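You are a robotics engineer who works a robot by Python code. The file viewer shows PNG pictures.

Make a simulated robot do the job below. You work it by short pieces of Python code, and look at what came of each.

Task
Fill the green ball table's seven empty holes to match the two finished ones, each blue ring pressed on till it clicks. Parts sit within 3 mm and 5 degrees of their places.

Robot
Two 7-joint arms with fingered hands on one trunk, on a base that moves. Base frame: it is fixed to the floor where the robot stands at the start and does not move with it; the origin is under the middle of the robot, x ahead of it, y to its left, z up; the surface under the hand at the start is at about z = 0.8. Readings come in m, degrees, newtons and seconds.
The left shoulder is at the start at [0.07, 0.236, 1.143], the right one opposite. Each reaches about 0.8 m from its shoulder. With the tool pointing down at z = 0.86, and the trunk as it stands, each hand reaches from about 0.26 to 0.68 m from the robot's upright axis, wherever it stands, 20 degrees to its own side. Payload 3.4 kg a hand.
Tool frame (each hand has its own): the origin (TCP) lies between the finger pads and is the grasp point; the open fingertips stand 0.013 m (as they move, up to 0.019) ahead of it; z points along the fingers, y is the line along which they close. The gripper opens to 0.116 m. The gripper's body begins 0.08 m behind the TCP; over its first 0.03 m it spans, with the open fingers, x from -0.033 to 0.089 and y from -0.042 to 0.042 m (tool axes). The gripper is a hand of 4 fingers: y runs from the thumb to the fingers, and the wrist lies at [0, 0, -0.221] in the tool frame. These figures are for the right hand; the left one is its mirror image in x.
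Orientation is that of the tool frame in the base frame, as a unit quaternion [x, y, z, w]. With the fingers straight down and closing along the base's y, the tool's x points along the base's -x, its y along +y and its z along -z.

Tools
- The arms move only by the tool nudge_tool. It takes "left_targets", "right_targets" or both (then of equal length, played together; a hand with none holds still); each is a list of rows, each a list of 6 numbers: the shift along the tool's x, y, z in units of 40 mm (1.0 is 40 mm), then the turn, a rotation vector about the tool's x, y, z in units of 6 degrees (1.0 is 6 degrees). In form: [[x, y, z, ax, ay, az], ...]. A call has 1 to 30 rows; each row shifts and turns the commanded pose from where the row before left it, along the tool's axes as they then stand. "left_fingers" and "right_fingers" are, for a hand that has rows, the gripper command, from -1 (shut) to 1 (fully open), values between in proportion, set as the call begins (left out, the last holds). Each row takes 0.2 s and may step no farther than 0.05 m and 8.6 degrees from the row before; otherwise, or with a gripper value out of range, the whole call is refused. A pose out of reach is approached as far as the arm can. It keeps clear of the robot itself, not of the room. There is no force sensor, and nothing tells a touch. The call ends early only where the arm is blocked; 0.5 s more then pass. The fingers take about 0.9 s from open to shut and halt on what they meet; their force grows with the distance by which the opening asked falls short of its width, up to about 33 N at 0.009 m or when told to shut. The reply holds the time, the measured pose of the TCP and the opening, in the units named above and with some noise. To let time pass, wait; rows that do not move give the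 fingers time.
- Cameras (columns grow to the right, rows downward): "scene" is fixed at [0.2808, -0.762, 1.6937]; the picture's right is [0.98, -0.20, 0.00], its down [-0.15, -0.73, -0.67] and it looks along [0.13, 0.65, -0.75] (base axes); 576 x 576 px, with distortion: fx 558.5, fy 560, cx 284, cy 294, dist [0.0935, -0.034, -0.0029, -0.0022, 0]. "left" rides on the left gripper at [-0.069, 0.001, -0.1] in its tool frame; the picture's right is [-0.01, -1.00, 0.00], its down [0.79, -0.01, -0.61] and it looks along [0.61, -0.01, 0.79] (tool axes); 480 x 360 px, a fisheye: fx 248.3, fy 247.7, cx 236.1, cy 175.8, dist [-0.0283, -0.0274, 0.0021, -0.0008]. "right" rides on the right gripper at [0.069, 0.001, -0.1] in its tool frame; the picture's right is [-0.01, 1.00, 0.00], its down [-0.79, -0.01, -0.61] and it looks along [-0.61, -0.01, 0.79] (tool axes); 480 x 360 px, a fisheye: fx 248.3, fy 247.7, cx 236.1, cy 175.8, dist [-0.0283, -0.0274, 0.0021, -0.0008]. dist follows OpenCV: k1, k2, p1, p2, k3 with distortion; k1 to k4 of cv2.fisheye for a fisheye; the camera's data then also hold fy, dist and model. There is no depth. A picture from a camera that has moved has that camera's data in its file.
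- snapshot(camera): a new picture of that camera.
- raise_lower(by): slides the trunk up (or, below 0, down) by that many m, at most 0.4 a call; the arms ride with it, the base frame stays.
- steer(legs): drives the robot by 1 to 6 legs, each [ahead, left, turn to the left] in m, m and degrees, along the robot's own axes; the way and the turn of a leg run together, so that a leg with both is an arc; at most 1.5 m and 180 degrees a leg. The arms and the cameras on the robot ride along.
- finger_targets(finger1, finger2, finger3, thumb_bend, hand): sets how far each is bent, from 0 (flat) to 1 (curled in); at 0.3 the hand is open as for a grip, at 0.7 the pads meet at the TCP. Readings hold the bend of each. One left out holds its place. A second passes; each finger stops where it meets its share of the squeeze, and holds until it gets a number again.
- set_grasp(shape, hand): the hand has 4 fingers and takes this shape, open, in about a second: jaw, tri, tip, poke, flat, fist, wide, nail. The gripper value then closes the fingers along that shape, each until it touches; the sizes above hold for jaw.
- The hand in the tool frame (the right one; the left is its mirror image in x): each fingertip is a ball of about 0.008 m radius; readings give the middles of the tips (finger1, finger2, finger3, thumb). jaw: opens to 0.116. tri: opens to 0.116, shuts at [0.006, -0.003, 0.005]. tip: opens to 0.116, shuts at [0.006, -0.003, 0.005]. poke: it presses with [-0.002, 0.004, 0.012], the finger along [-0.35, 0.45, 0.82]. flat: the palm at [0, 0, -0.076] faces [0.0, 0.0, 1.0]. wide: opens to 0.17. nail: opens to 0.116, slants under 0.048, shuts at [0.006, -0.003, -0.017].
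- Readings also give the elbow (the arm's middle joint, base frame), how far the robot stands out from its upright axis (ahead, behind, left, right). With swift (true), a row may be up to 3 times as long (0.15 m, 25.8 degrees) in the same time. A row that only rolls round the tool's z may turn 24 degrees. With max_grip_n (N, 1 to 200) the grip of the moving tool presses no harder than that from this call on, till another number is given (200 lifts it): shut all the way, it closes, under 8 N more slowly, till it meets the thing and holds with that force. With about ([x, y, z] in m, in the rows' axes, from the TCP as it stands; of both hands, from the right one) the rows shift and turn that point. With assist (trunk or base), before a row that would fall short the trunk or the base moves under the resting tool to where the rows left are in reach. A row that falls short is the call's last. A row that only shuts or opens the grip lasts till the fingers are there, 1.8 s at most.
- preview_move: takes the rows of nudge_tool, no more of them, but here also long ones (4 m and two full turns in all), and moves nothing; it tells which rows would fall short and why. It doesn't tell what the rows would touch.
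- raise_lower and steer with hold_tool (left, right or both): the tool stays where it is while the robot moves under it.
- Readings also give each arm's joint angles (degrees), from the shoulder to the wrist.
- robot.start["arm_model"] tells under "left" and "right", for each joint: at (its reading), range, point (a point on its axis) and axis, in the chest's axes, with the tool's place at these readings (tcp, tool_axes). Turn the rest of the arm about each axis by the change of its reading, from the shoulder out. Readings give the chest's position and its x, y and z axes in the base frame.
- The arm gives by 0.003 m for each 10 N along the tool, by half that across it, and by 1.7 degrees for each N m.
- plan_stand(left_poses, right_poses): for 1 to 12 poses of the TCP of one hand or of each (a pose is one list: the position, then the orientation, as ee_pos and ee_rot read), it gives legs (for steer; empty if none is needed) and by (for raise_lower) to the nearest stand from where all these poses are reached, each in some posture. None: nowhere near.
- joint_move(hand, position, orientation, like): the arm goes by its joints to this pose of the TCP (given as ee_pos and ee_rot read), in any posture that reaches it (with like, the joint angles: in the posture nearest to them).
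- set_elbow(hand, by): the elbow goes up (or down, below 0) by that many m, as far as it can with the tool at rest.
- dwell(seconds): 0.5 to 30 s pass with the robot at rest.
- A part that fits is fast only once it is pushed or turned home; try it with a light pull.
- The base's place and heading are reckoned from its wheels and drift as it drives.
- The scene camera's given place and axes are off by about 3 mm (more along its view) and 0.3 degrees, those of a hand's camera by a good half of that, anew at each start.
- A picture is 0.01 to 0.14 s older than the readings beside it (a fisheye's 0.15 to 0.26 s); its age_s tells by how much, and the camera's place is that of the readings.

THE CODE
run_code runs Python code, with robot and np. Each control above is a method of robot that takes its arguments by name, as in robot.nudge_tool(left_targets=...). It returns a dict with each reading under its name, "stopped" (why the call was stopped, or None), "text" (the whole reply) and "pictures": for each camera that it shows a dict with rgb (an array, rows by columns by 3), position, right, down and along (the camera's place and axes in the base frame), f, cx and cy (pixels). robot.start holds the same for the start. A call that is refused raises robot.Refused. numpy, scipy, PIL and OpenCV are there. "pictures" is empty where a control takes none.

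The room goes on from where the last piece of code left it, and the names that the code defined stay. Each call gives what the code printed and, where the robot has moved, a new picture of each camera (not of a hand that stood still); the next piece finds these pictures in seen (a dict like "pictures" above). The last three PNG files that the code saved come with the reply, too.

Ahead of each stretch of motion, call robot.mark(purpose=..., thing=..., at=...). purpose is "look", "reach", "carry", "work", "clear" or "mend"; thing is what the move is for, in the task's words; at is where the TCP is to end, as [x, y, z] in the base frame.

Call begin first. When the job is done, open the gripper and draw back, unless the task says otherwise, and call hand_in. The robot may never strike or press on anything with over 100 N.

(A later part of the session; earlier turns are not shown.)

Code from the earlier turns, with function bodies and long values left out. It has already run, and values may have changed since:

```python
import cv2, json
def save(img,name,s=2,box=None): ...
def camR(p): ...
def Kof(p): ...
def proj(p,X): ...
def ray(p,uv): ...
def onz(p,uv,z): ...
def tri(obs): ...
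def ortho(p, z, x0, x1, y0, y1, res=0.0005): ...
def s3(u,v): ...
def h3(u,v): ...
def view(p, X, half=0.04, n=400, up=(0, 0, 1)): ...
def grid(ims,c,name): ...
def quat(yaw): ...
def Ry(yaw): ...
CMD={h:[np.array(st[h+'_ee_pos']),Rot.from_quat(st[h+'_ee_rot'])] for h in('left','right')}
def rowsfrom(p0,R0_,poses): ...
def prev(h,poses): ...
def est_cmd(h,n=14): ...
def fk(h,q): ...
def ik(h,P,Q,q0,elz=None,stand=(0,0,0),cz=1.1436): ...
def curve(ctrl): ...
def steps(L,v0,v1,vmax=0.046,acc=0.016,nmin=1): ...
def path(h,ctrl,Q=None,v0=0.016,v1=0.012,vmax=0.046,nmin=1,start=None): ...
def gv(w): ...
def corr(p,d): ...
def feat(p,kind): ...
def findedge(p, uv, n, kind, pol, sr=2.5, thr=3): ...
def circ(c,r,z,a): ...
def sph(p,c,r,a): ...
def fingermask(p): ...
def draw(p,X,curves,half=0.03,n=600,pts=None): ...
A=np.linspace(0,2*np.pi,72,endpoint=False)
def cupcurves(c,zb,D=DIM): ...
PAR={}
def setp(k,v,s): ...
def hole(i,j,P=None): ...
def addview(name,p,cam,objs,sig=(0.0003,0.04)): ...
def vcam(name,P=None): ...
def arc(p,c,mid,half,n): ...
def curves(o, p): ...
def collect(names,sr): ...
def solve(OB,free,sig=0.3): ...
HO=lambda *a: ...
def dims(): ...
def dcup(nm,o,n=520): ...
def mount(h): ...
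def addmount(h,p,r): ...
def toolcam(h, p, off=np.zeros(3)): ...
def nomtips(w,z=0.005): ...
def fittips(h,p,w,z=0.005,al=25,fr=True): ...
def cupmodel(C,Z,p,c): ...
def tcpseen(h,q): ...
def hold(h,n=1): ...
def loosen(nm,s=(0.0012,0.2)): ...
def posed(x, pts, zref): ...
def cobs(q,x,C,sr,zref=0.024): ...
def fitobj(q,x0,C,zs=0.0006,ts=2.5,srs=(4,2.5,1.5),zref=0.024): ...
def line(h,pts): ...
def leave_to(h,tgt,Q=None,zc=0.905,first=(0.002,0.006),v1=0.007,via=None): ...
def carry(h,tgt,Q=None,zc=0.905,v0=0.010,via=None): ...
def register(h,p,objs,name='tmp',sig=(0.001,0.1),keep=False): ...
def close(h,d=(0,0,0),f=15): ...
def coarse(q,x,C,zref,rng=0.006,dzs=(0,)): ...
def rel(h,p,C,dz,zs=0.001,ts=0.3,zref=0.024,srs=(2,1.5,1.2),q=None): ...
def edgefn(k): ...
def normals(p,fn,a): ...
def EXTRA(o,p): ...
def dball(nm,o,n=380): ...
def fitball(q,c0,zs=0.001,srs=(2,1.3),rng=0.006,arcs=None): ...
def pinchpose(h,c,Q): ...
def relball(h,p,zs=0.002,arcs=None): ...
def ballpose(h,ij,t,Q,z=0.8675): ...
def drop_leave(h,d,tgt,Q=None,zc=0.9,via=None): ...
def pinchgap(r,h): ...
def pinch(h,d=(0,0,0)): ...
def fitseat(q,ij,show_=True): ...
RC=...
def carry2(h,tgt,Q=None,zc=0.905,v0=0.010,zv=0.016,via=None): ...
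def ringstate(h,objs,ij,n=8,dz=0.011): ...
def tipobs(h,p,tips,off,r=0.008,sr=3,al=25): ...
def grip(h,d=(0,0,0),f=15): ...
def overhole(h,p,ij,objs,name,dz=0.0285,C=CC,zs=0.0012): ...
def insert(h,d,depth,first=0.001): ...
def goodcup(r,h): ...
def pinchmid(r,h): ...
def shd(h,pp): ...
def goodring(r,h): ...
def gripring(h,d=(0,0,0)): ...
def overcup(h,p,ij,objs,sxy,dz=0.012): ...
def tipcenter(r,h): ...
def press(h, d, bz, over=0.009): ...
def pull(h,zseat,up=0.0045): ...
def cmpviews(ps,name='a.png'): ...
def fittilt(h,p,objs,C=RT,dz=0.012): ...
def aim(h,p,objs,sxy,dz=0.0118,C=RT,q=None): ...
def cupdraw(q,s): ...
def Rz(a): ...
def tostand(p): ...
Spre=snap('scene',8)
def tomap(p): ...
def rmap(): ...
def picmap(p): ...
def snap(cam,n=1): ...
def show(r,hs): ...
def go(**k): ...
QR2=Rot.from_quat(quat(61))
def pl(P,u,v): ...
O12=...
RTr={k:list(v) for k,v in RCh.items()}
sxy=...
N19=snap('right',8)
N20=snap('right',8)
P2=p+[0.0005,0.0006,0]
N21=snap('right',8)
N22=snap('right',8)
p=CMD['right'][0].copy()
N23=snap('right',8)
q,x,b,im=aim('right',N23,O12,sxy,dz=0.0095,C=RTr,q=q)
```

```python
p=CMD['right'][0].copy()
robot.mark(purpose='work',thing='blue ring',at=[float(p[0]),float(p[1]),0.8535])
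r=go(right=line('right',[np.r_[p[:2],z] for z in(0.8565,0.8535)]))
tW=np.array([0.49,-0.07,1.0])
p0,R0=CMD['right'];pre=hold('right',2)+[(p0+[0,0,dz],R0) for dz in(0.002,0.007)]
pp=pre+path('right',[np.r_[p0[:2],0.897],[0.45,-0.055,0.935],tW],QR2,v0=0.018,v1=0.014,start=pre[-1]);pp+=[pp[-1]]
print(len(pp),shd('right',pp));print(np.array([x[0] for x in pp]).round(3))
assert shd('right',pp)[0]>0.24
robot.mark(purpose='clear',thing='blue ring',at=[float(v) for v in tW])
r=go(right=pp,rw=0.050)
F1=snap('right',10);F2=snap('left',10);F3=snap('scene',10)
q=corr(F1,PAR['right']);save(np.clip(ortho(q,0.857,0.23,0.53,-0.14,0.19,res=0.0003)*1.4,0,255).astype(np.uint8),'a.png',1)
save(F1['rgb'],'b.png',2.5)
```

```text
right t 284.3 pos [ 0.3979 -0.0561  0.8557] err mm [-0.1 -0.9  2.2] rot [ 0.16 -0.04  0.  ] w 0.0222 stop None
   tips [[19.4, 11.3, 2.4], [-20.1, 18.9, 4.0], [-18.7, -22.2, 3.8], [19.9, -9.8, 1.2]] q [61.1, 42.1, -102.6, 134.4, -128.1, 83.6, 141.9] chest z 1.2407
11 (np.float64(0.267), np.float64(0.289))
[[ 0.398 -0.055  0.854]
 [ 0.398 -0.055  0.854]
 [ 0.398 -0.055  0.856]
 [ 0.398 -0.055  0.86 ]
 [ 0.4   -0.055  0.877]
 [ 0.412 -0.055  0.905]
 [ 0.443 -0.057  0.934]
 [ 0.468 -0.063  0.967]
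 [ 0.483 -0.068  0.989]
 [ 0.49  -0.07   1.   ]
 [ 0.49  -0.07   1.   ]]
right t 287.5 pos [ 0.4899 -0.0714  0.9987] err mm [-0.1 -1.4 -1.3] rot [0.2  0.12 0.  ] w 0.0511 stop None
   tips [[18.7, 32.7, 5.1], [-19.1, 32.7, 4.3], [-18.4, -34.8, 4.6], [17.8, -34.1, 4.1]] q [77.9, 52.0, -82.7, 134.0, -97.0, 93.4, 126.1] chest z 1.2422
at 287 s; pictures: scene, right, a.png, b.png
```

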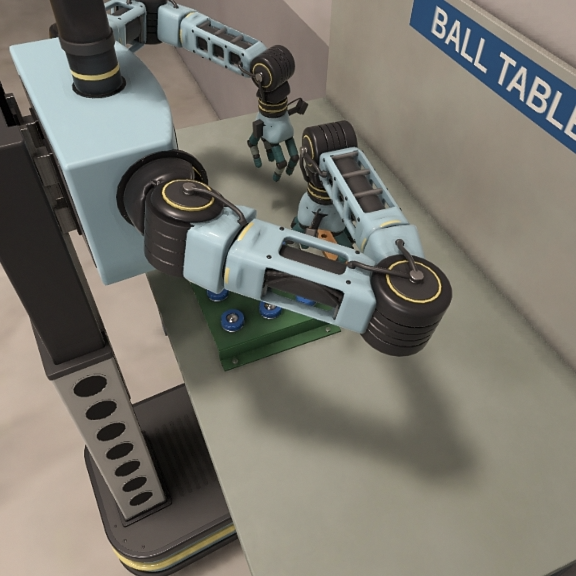

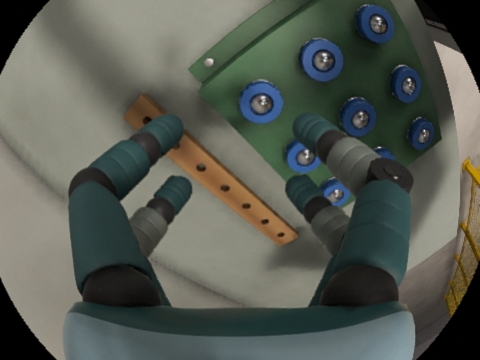

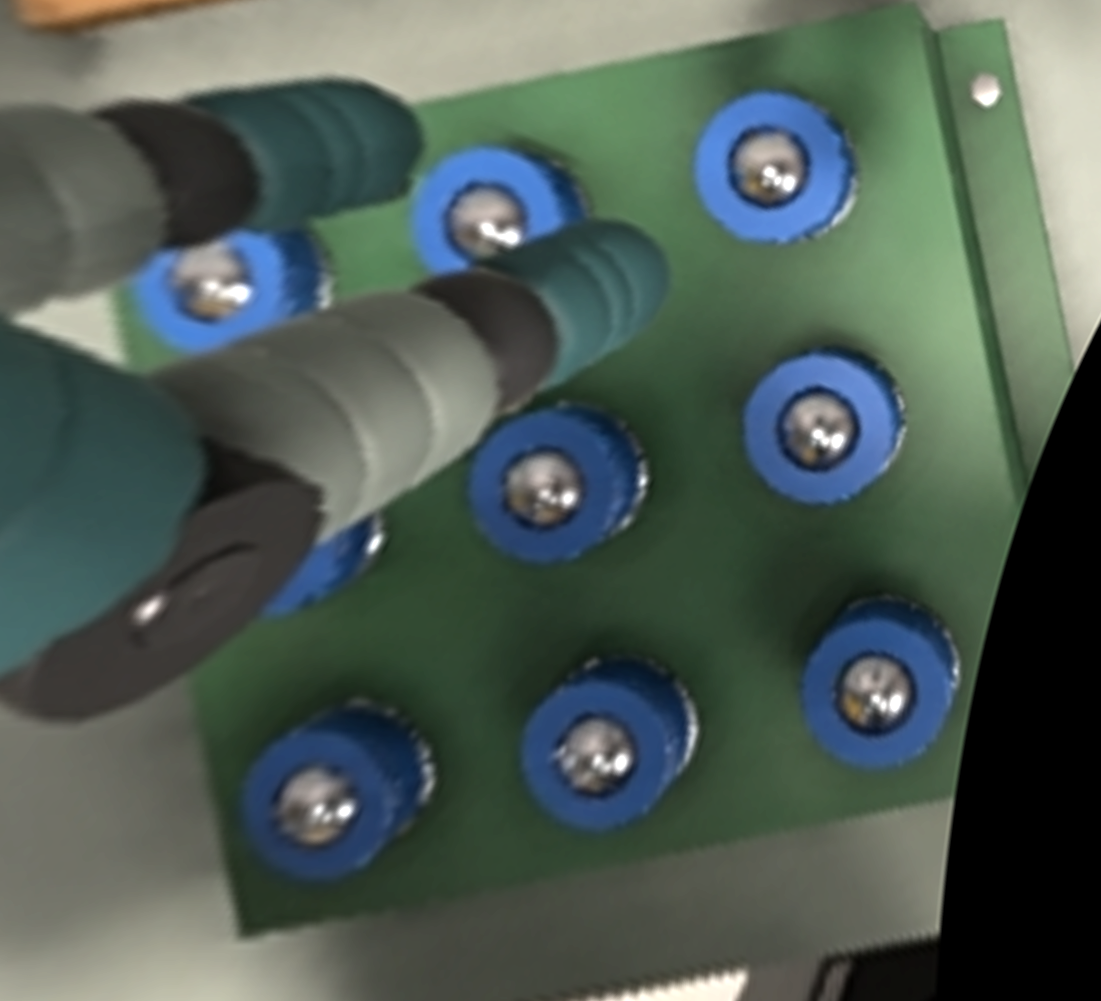

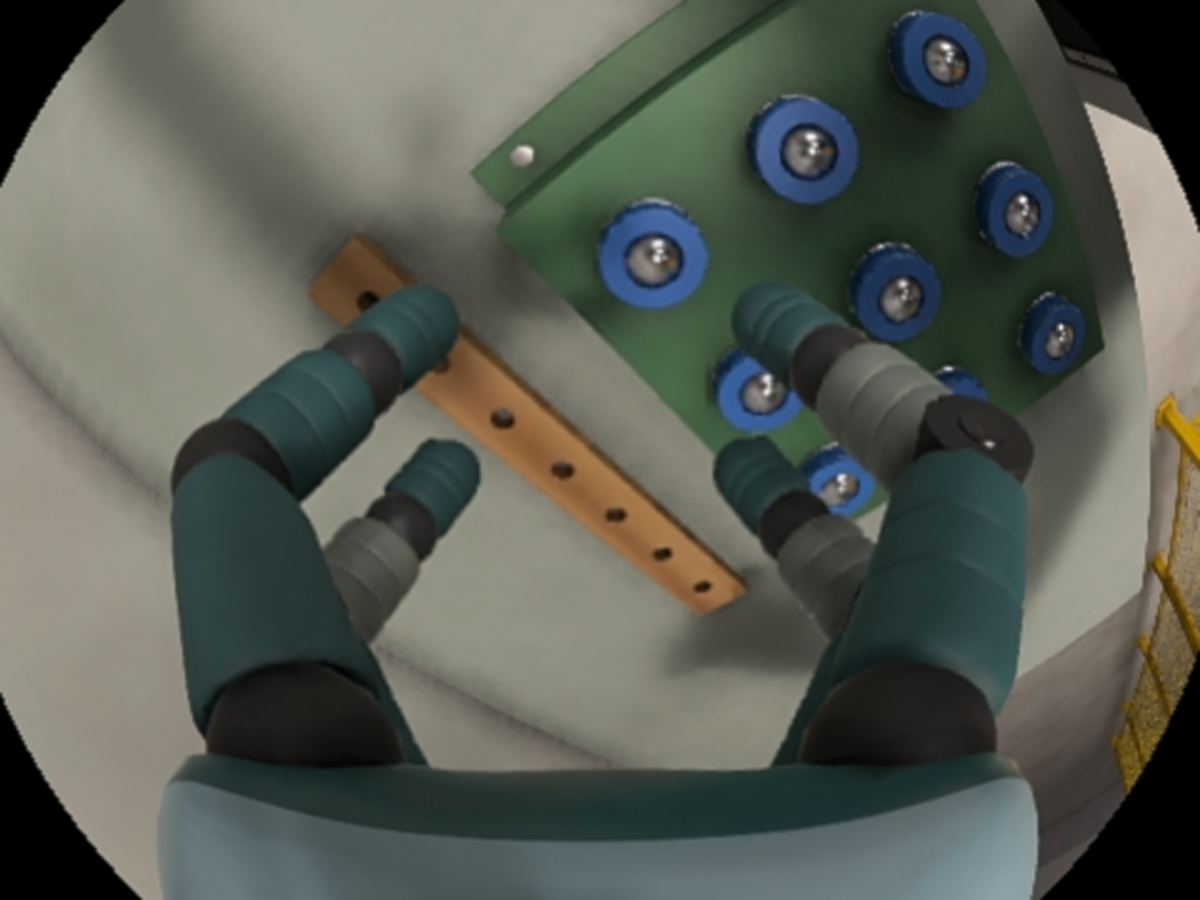

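```python
q1=register('right',F1,[('edge',0,-0.11,0.12),('edge',1,-0.12,-0.03),('edge',2,-0.03,0.11),('done',2,2)],sig=(0.003,0.15))
q2=register('left',F2,[('edge',3,-0.1,-0.03),('edge',1,-0.12,-0.06),('done',2,2)],sig=(0.003,0.15));q3=corr(Spre,PAR['scene'])
zt=PAR['zp'][0]+0.0046
ims=[]
for ij in[(2,0),(2,1),(2,2),(1,0),(1,1),(1,2),(0,0),(0,1),(0,2)]:
    q=q3 if ij==(1,0) else q1;c=hole(*ij)
    ims.append(np.clip(draw(q,np.r_[c,0.852],[circ(c,0.0218,zt+0.0122,A),circ(c,0.012,zt+0.0122,A)],half=0.034,n=380)*1.3,0,255).astype(np.uint8))
    if ij!=(1,0):
        x0=np.r_[c,zt,0,0];x,b,im,e=fitobj(q,x0,RC,0.0001,4,(2,1.5,1.2),0.009);print(ij,'off mm',((x[:2]-c)*1000).round(1),'tilt',np.degrees(x[3:]).round(1),round(e,2))
grid(ims,3,'a.png')
S0=robot.start['pictures']['scene']['rgb'];grid([cv2.resize(i,None,fx=1.5,fy=1.5,interpolation=cv2.INTER_CUBIC) for i in(S0,F3['rgb'])],2,'b.png')
save(np.clip(view(q2,np.r_[hole(1,0),0.852],0.08,700)[0]*1.3,0,255).astype(np.uint8),'c.png',1)
```

```text
reg [ 3.5 -3.3  0.8  0.8  2.2  0.5] [0.6 0.6 0.6 2.4 2.1 2. ] 0.13
reg [ 0.9  3.1  1.1 -0.8  0.1  0.1] [1.  0.9 1.  2.5 2.5 2.4] 0.17
(2, 0) off mm [ 0.2 -0.8] tilt [ 0.8 -0.1] 0.27
(2, 1) off mm [0.4 0.5] tilt [-0.9 -1.7] 0.35
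(2, 2) off mm [-0.   0.1] tilt [-1.1  0.5] 0.31
(1, 1) off mm [-0.  -0.6] tilt [ 0.5 -0.2] 0.2
(1, 2) off mm [0.4 1.4] tilt [-1.3 -1.3] 0.26
(0, 0) off mm [ 1.1 -0.4] tilt [0.5 0.8] 0.21
(0, 1) off mm [-0.9 -0.3] tilt [-0.1  0.4] 0.34
(0, 2) off mm [0.6 0.2] tilt [-0.5  0.2] 0.29
at 287 s; pictures: a.png, b.png, c.png
```

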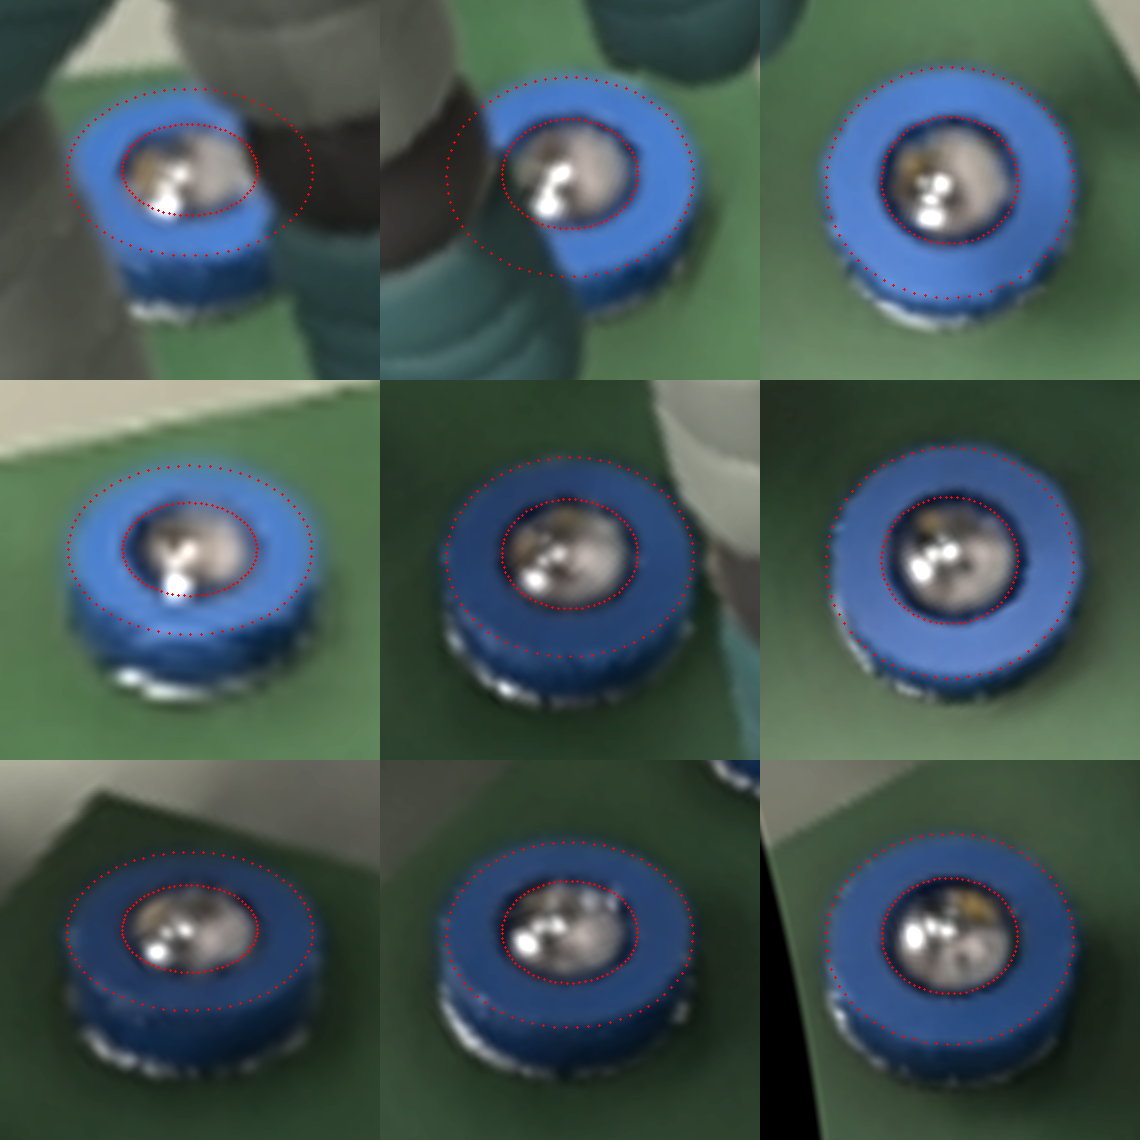

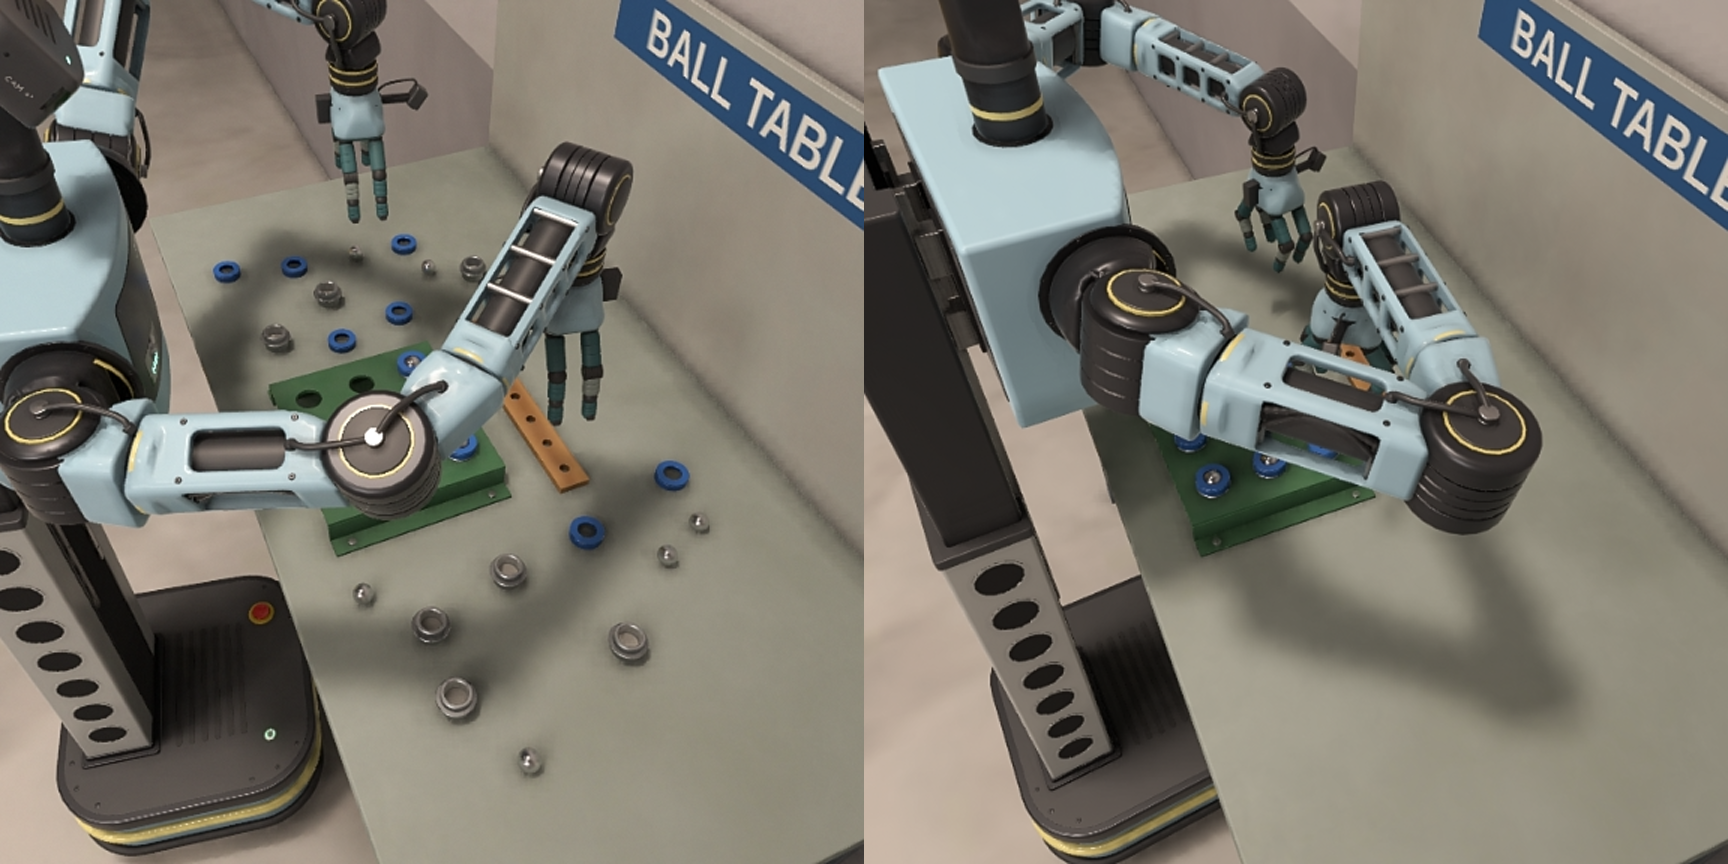

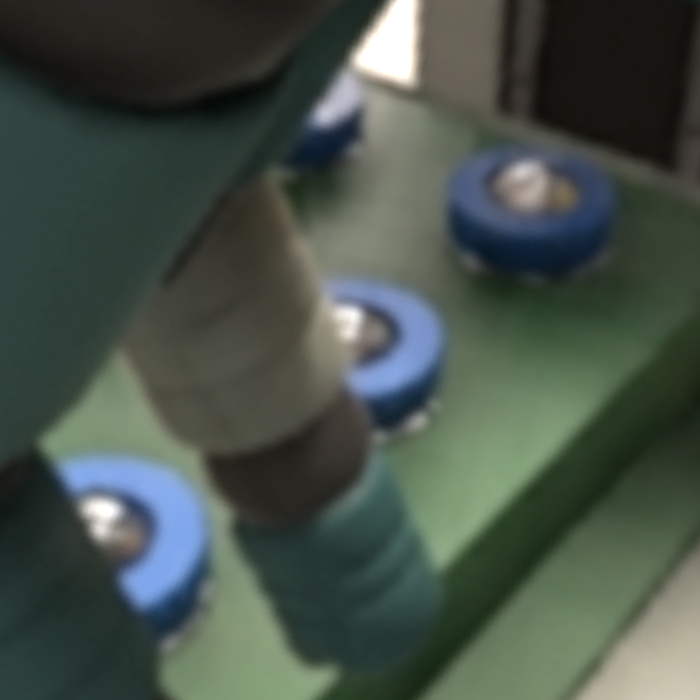

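Request:
hand_in()

```text
Handed in.
```

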